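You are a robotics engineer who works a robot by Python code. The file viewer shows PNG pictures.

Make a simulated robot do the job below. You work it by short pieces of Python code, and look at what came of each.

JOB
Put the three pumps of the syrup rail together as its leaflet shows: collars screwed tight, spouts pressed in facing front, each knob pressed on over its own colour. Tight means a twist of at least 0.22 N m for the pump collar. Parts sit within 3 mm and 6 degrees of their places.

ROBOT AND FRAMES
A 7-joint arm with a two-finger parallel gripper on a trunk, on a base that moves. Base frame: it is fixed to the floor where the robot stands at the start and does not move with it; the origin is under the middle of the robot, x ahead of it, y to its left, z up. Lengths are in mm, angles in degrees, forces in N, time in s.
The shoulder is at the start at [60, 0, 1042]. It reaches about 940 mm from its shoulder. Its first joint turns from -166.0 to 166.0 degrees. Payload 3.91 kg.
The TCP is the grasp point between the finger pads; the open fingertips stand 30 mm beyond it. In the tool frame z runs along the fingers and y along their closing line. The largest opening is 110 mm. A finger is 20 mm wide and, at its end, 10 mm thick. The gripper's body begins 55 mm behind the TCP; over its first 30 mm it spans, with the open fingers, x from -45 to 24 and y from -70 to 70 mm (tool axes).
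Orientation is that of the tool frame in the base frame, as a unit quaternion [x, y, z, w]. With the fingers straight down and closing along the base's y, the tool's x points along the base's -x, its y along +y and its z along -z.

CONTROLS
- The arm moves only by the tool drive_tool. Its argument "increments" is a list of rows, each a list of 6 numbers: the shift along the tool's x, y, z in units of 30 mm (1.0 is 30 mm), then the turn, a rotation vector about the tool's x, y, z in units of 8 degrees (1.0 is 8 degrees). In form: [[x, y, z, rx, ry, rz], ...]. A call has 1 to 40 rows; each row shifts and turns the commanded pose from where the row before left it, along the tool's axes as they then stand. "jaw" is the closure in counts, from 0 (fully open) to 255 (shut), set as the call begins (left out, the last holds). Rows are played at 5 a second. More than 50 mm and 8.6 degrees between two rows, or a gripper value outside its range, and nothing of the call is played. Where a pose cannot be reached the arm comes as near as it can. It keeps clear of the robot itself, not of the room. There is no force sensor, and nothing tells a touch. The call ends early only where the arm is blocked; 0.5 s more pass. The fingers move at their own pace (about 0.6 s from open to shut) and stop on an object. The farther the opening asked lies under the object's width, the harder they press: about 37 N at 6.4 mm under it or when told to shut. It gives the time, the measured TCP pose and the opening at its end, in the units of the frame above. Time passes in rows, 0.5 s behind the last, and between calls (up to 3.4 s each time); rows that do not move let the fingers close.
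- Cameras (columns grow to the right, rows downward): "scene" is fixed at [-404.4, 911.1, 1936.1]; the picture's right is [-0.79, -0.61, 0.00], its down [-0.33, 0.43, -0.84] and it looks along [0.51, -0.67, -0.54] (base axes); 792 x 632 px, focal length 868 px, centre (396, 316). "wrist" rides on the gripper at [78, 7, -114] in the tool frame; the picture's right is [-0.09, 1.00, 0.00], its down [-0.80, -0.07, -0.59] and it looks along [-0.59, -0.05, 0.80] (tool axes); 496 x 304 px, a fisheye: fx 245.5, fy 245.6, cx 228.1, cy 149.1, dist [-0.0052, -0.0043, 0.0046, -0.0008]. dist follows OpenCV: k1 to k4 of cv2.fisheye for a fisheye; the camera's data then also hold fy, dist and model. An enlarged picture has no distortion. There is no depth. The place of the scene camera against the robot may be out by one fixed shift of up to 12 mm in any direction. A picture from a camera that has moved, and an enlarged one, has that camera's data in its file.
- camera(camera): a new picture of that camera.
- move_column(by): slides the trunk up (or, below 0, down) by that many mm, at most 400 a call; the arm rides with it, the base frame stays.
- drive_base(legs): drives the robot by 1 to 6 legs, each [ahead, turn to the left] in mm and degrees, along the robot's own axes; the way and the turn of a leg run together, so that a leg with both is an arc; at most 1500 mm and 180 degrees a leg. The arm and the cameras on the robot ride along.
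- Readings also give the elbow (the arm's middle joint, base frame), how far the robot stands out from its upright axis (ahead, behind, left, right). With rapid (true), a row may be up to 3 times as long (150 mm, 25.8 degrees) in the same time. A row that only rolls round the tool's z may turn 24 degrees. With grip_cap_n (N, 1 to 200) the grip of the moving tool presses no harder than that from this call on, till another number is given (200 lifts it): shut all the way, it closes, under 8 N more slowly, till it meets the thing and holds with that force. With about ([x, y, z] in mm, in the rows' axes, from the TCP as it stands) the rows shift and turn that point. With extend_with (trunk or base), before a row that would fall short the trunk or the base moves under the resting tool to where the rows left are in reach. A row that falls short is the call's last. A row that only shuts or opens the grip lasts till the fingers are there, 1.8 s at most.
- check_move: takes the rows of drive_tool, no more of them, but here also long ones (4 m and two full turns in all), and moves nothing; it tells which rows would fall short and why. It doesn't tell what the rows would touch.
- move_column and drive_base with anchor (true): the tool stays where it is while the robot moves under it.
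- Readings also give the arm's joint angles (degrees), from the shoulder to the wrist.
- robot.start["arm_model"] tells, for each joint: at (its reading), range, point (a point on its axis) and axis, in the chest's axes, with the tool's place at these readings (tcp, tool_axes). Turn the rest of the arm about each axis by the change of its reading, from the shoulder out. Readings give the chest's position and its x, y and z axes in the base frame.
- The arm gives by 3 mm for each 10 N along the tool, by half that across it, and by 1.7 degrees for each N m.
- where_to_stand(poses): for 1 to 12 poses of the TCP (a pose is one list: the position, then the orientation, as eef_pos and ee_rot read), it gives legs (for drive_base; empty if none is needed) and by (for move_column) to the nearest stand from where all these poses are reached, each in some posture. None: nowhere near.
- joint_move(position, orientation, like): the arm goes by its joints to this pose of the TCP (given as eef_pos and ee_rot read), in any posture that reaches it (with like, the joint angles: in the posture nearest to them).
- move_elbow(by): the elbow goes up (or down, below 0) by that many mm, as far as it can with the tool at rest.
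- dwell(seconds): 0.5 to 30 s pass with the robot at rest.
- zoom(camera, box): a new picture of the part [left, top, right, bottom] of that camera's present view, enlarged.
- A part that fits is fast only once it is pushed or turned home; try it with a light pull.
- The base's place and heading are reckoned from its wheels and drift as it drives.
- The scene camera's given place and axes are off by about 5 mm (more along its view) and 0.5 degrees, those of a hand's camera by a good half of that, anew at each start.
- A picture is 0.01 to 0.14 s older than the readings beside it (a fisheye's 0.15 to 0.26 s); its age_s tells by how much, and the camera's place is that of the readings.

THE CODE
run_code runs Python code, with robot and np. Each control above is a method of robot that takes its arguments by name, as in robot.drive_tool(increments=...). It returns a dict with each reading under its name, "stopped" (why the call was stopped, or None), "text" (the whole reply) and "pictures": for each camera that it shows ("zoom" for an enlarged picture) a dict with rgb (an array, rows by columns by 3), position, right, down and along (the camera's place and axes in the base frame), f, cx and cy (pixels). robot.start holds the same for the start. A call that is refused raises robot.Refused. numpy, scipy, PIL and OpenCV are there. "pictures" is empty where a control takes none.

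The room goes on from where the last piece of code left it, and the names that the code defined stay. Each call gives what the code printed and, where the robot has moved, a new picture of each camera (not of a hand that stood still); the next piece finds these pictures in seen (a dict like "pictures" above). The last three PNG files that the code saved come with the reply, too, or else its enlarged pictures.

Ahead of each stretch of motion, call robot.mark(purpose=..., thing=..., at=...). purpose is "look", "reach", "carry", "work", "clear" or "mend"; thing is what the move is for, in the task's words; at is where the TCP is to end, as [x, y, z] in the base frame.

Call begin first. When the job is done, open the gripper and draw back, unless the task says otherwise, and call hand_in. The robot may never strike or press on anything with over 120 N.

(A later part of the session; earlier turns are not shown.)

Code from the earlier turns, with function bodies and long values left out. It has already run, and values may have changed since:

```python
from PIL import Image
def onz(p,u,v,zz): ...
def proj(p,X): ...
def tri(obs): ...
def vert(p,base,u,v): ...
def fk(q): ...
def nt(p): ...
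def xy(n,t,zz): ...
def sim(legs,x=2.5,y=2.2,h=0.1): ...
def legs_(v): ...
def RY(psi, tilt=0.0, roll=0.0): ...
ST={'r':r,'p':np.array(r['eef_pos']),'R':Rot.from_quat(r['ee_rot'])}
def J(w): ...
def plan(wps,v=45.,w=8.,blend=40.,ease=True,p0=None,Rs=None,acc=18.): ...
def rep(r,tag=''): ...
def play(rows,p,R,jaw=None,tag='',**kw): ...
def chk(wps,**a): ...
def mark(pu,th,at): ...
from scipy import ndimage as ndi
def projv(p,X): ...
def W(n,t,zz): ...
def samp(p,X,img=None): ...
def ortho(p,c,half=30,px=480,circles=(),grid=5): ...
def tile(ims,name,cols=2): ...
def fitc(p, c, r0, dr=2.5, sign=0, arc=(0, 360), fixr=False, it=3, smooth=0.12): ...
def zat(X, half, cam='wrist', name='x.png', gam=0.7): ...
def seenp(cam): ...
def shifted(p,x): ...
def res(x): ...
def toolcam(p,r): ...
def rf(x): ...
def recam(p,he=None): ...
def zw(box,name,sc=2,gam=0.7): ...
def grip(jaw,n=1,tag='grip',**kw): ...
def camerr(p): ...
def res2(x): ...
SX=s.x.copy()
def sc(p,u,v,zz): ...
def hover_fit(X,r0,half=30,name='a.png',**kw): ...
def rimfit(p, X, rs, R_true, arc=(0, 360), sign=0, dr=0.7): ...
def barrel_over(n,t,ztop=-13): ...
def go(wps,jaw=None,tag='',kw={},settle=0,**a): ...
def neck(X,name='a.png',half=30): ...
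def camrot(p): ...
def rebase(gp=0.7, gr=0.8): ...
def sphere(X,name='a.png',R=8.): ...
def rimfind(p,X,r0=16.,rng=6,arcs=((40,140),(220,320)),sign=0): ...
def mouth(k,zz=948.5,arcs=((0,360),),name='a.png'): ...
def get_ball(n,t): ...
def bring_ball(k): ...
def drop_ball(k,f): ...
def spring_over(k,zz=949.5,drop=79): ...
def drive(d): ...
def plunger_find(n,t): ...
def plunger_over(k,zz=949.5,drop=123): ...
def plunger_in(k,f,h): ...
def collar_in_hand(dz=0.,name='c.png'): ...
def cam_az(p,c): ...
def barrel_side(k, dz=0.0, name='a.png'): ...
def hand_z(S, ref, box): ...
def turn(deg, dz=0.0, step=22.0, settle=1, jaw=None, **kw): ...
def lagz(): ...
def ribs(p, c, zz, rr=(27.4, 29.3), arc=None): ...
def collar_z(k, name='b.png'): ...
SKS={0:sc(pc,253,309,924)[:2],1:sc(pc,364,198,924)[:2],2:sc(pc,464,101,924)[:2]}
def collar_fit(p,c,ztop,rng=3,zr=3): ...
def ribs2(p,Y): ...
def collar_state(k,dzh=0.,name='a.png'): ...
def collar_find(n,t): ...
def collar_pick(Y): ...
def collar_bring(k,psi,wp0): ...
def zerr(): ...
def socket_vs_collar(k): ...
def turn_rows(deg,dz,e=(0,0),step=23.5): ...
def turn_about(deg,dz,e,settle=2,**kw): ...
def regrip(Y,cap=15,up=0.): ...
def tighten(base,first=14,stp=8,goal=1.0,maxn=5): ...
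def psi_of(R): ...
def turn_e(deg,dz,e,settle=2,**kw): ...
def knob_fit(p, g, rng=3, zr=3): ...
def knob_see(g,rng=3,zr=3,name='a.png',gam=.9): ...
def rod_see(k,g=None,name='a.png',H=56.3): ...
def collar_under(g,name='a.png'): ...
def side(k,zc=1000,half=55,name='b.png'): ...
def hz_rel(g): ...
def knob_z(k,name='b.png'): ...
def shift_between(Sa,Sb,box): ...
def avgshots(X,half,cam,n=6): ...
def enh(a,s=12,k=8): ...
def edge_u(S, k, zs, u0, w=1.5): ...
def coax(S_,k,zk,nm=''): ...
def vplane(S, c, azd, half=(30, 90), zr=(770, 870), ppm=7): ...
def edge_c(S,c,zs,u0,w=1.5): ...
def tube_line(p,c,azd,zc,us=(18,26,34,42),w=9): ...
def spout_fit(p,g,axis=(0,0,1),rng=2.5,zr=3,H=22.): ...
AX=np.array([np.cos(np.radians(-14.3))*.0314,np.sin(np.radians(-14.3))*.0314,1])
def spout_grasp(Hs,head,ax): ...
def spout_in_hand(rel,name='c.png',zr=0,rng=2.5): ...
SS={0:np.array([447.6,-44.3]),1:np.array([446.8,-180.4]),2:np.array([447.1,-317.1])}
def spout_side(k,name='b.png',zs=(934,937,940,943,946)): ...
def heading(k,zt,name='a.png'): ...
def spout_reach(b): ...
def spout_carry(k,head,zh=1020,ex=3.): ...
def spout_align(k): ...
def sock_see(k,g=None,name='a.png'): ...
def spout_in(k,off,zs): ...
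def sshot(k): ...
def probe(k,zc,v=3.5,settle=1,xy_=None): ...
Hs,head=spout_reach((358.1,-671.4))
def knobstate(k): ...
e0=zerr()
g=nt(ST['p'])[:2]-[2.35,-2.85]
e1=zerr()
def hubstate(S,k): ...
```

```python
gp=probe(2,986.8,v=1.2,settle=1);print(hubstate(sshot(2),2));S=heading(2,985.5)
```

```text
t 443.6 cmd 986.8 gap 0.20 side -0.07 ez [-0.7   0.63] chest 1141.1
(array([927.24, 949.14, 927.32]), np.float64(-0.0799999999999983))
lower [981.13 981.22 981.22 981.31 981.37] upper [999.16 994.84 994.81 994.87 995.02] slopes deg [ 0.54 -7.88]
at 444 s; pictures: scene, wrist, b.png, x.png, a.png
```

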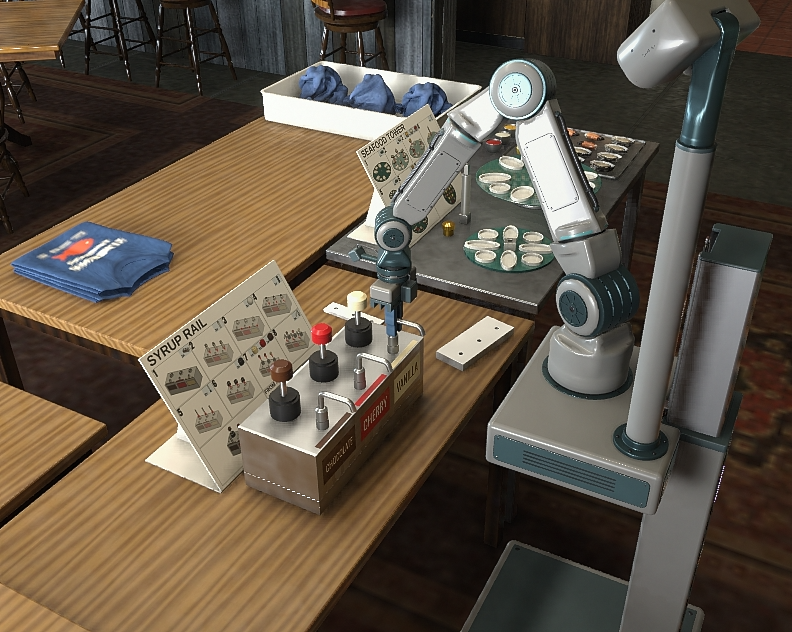

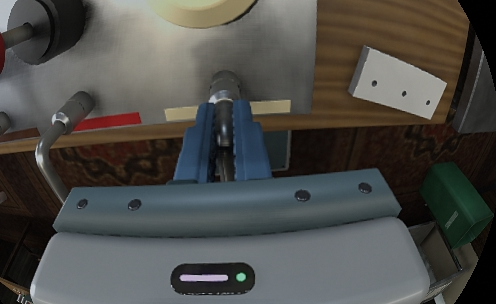

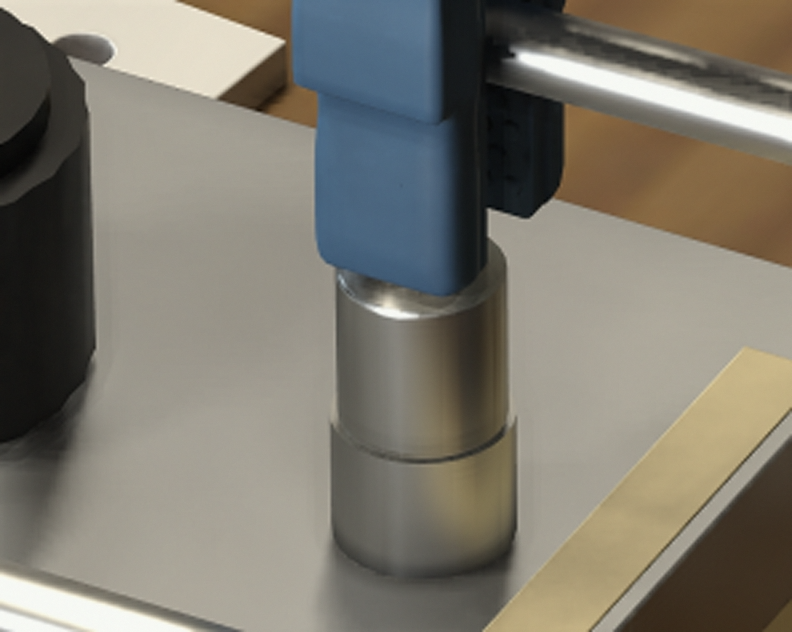

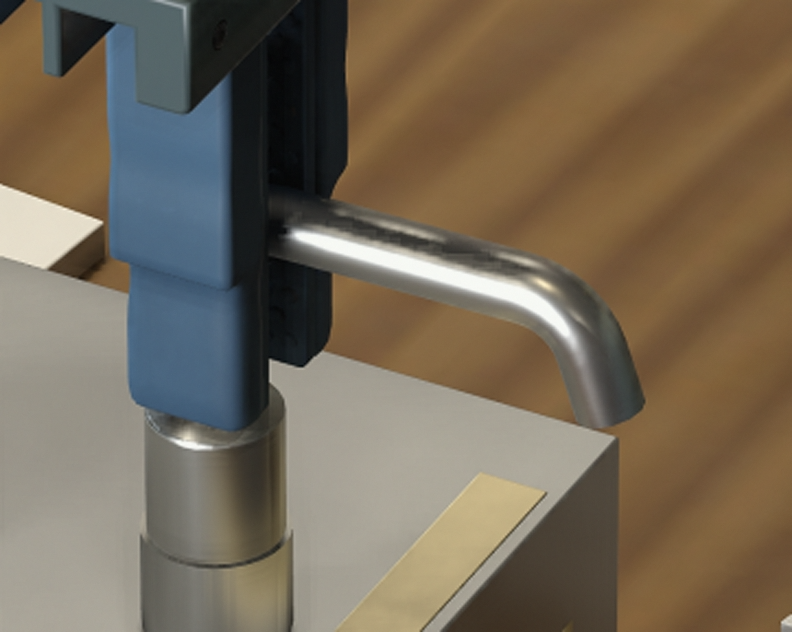

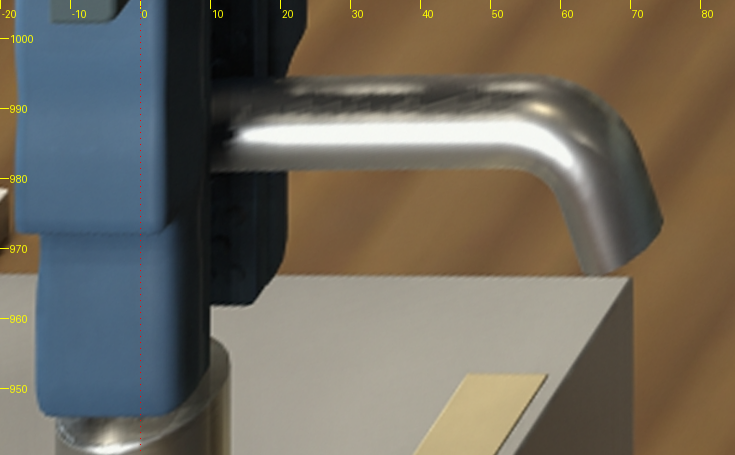

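```python
c=nt(ST['p']);wp=[(xy(c[0],c[1],1060),RY(180),30),(xy(420,-400,1170),RY(165))]
rows,p2,q2=plan(wp,blend=25);t_=robot.check_move(increments=rows[:40])['text'];print(len(rows),t_);assert 'every row' in t_
mark('clear','spout',xy(420,-400,1170));grip(J(40));go(wp,blend=25,jaw=0,settle=3)
for k in range(3): print('spout',k,hubstate(sshot(k),k))
ims=[knobstate(k) for k in range(3)]
for k in range(3): heading(k,(987,986.5,985.5)[k],name='x.png')
Sf=zat((490,-180,930),210,cam='scene',name='a.png')
Wf=zat((480,-180,950),200,name='b.png',gam=1.)
Lf2=zat((690,-150,850),170,cam='scene',name='c.png')
```

```text
8 every row is in reach
grip t 444.2 cmd [ 442.15 -314.25  986.8 ] err [-0.06  2.41  2.3 ] rot [-0.33  0.14 -0.32] open 40.5 q [27.3, 27.3, 34.2, 126.0, -27.7, 34.3, -151.7] ch 1141.2  
 t 446.5 cmd [ 420. -400. 1170.] err [ 1.04 -0.08  3.9 ] rot [-0.27 -0.18 -0.23] open 109.6 q [49.0, 3.7, 39.3, 116.7, -2.9, 60.2, -172.5] ch 1141.2  
spout 0 (array([928.52, 950.22, 928.5 ]), np.float64(-0.05499999999999883))
spout 1 (array([928.26, 950.02, 928.3 ]), np.float64(-0.0749999999999984))
spout 2 (array([927.24, 949.08, 927.32]), np.float64(-0.0749999999999984))
0 collar top, knob underside, parting line [ 955.25  997.5  1011.65] underside over collar 42.25
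1 collar top, knob underside, parting line [ 953.86  995.96 1010.62] underside over collar 42.10
2 collar top, knob underside, parting line [ 954.16  996.3  1010.38] underside over collar 42.14
lower [980.89 980.98 981.04 981.1  981.19] upper [998.98 996.19 996.97 997.06 997.15] slopes deg [ 0.69 -2.66]
lower [981.38 980.72 980.72 980.72 980.81] upper [999.35 995.42 995.42 995.45 996.17] slopes deg [-1.09 -6.04]
lower [981.16 981.19 981.25 981.31 981.37] upper [994.72 994.81 994.87 994.93 995.02] slopes deg [0.52 0.69]
at 447 s; pictures: scene, wrist, a.png, b.png, c.png
```

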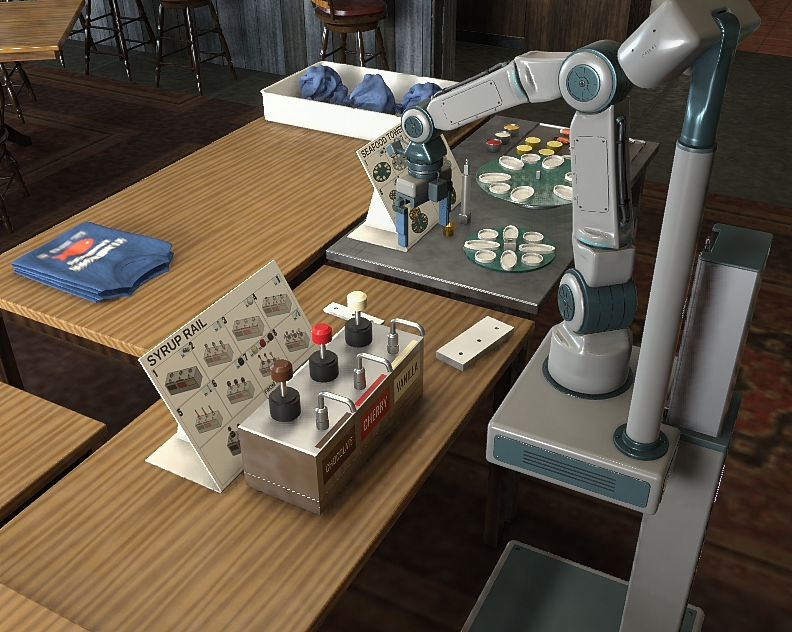

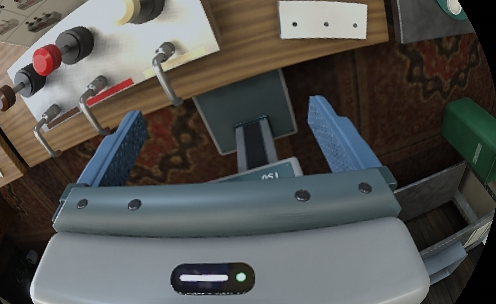

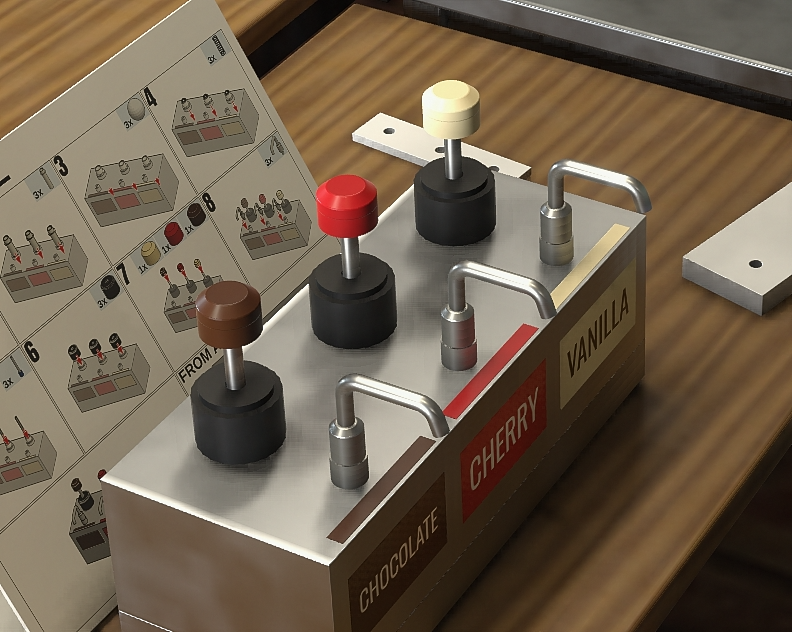

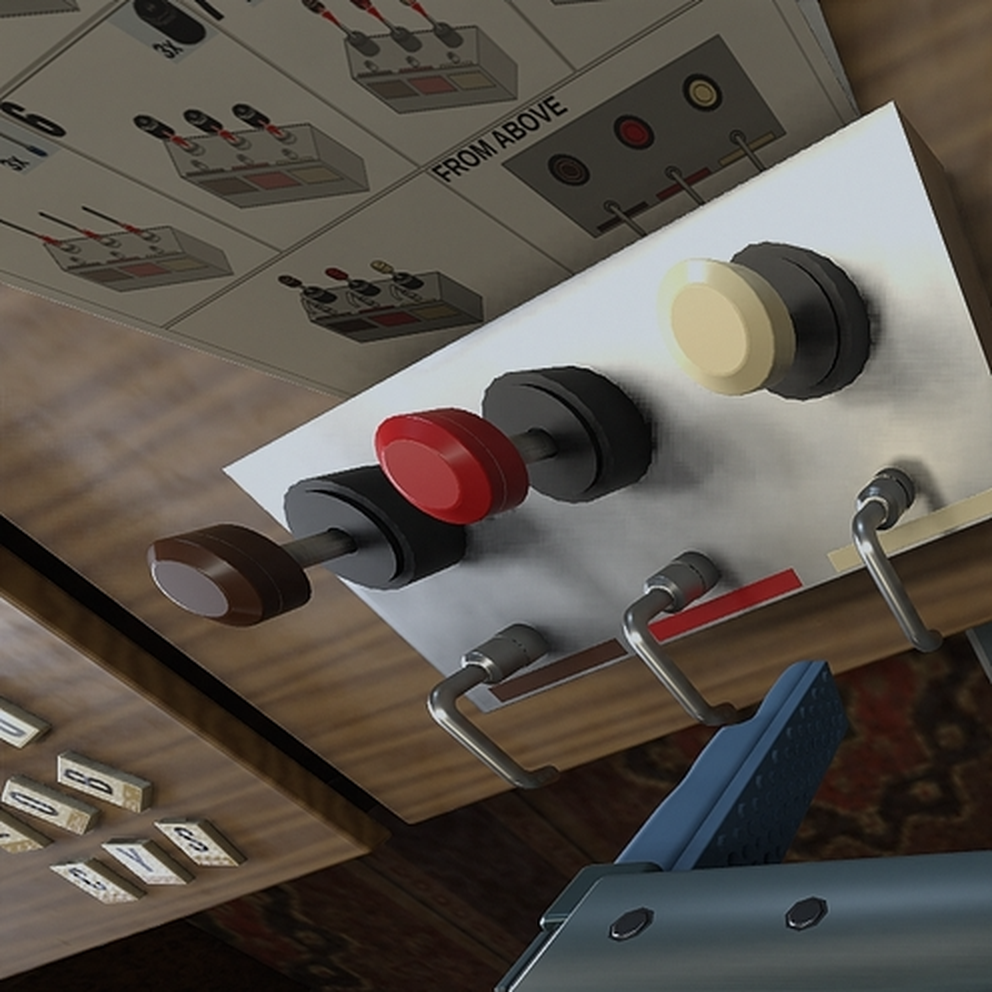

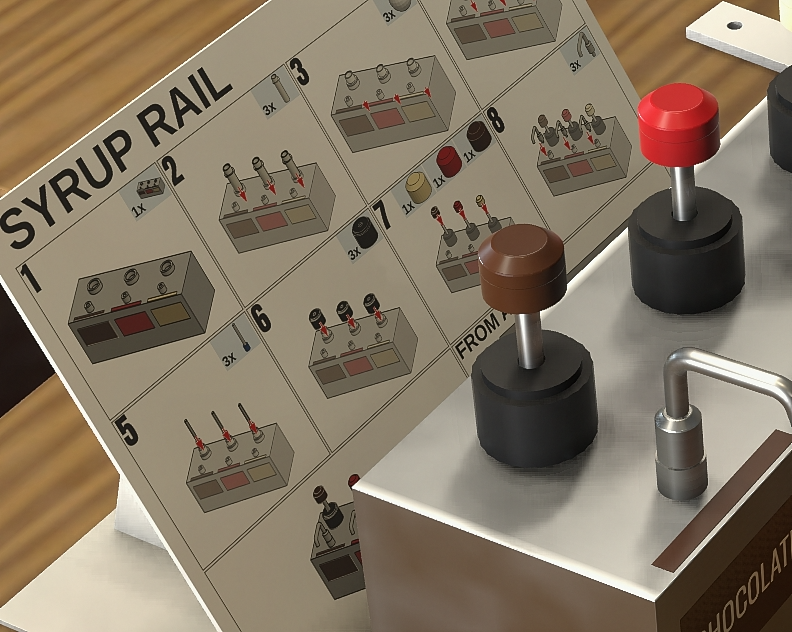

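```python
a=robot.start['pictures']['scene']['rgb'].astype(float);b=seenp('scene')['rgb'].astype(float)
d=np.abs(ndi.gaussian_filter(a,(1,1,0))-ndi.gaussian_filter(b,(1,1,0))).max(2)
tile([Image.fromarray(a.astype('uint8')),Image.fromarray(np.clip(d*4,0,255).astype('uint8')).convert('RGB')],'a.png')
```

```text
at 447 s; pictures: a.png
```

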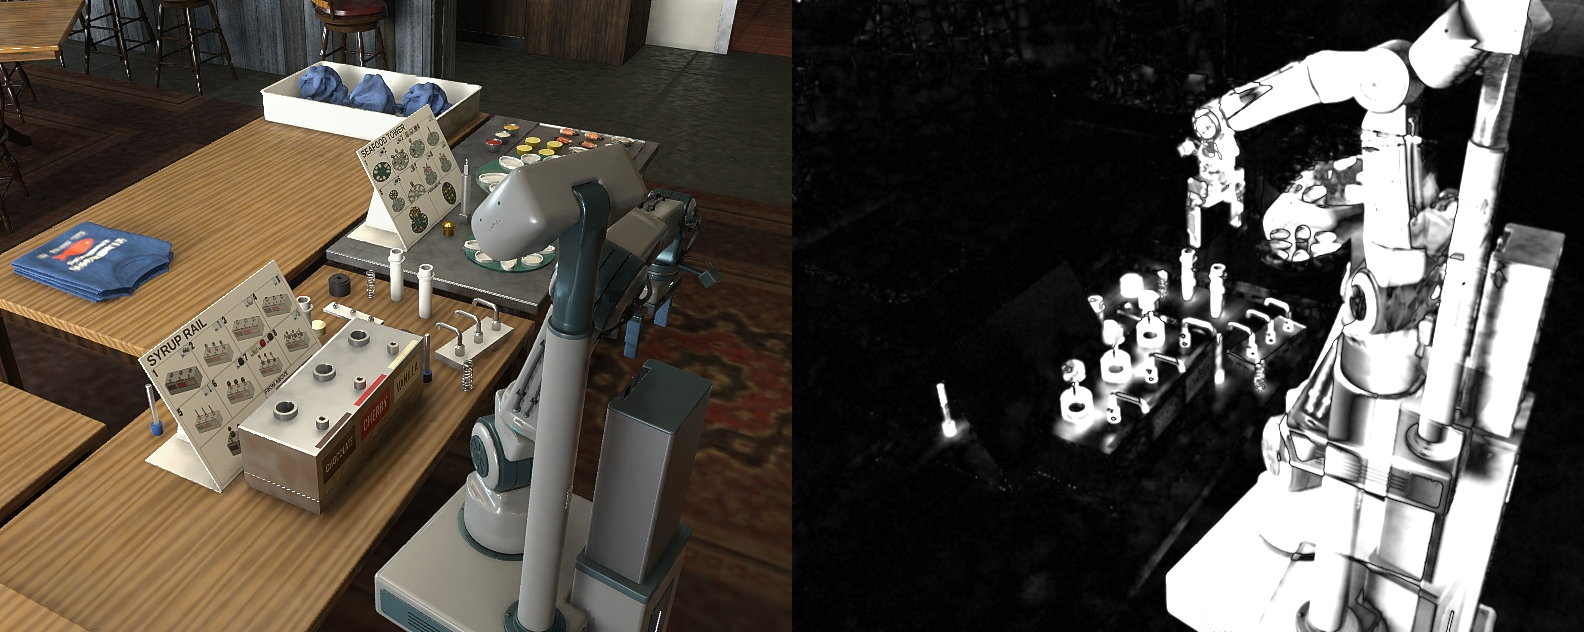

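Request:
hand_in()

```text
Handed in.
```

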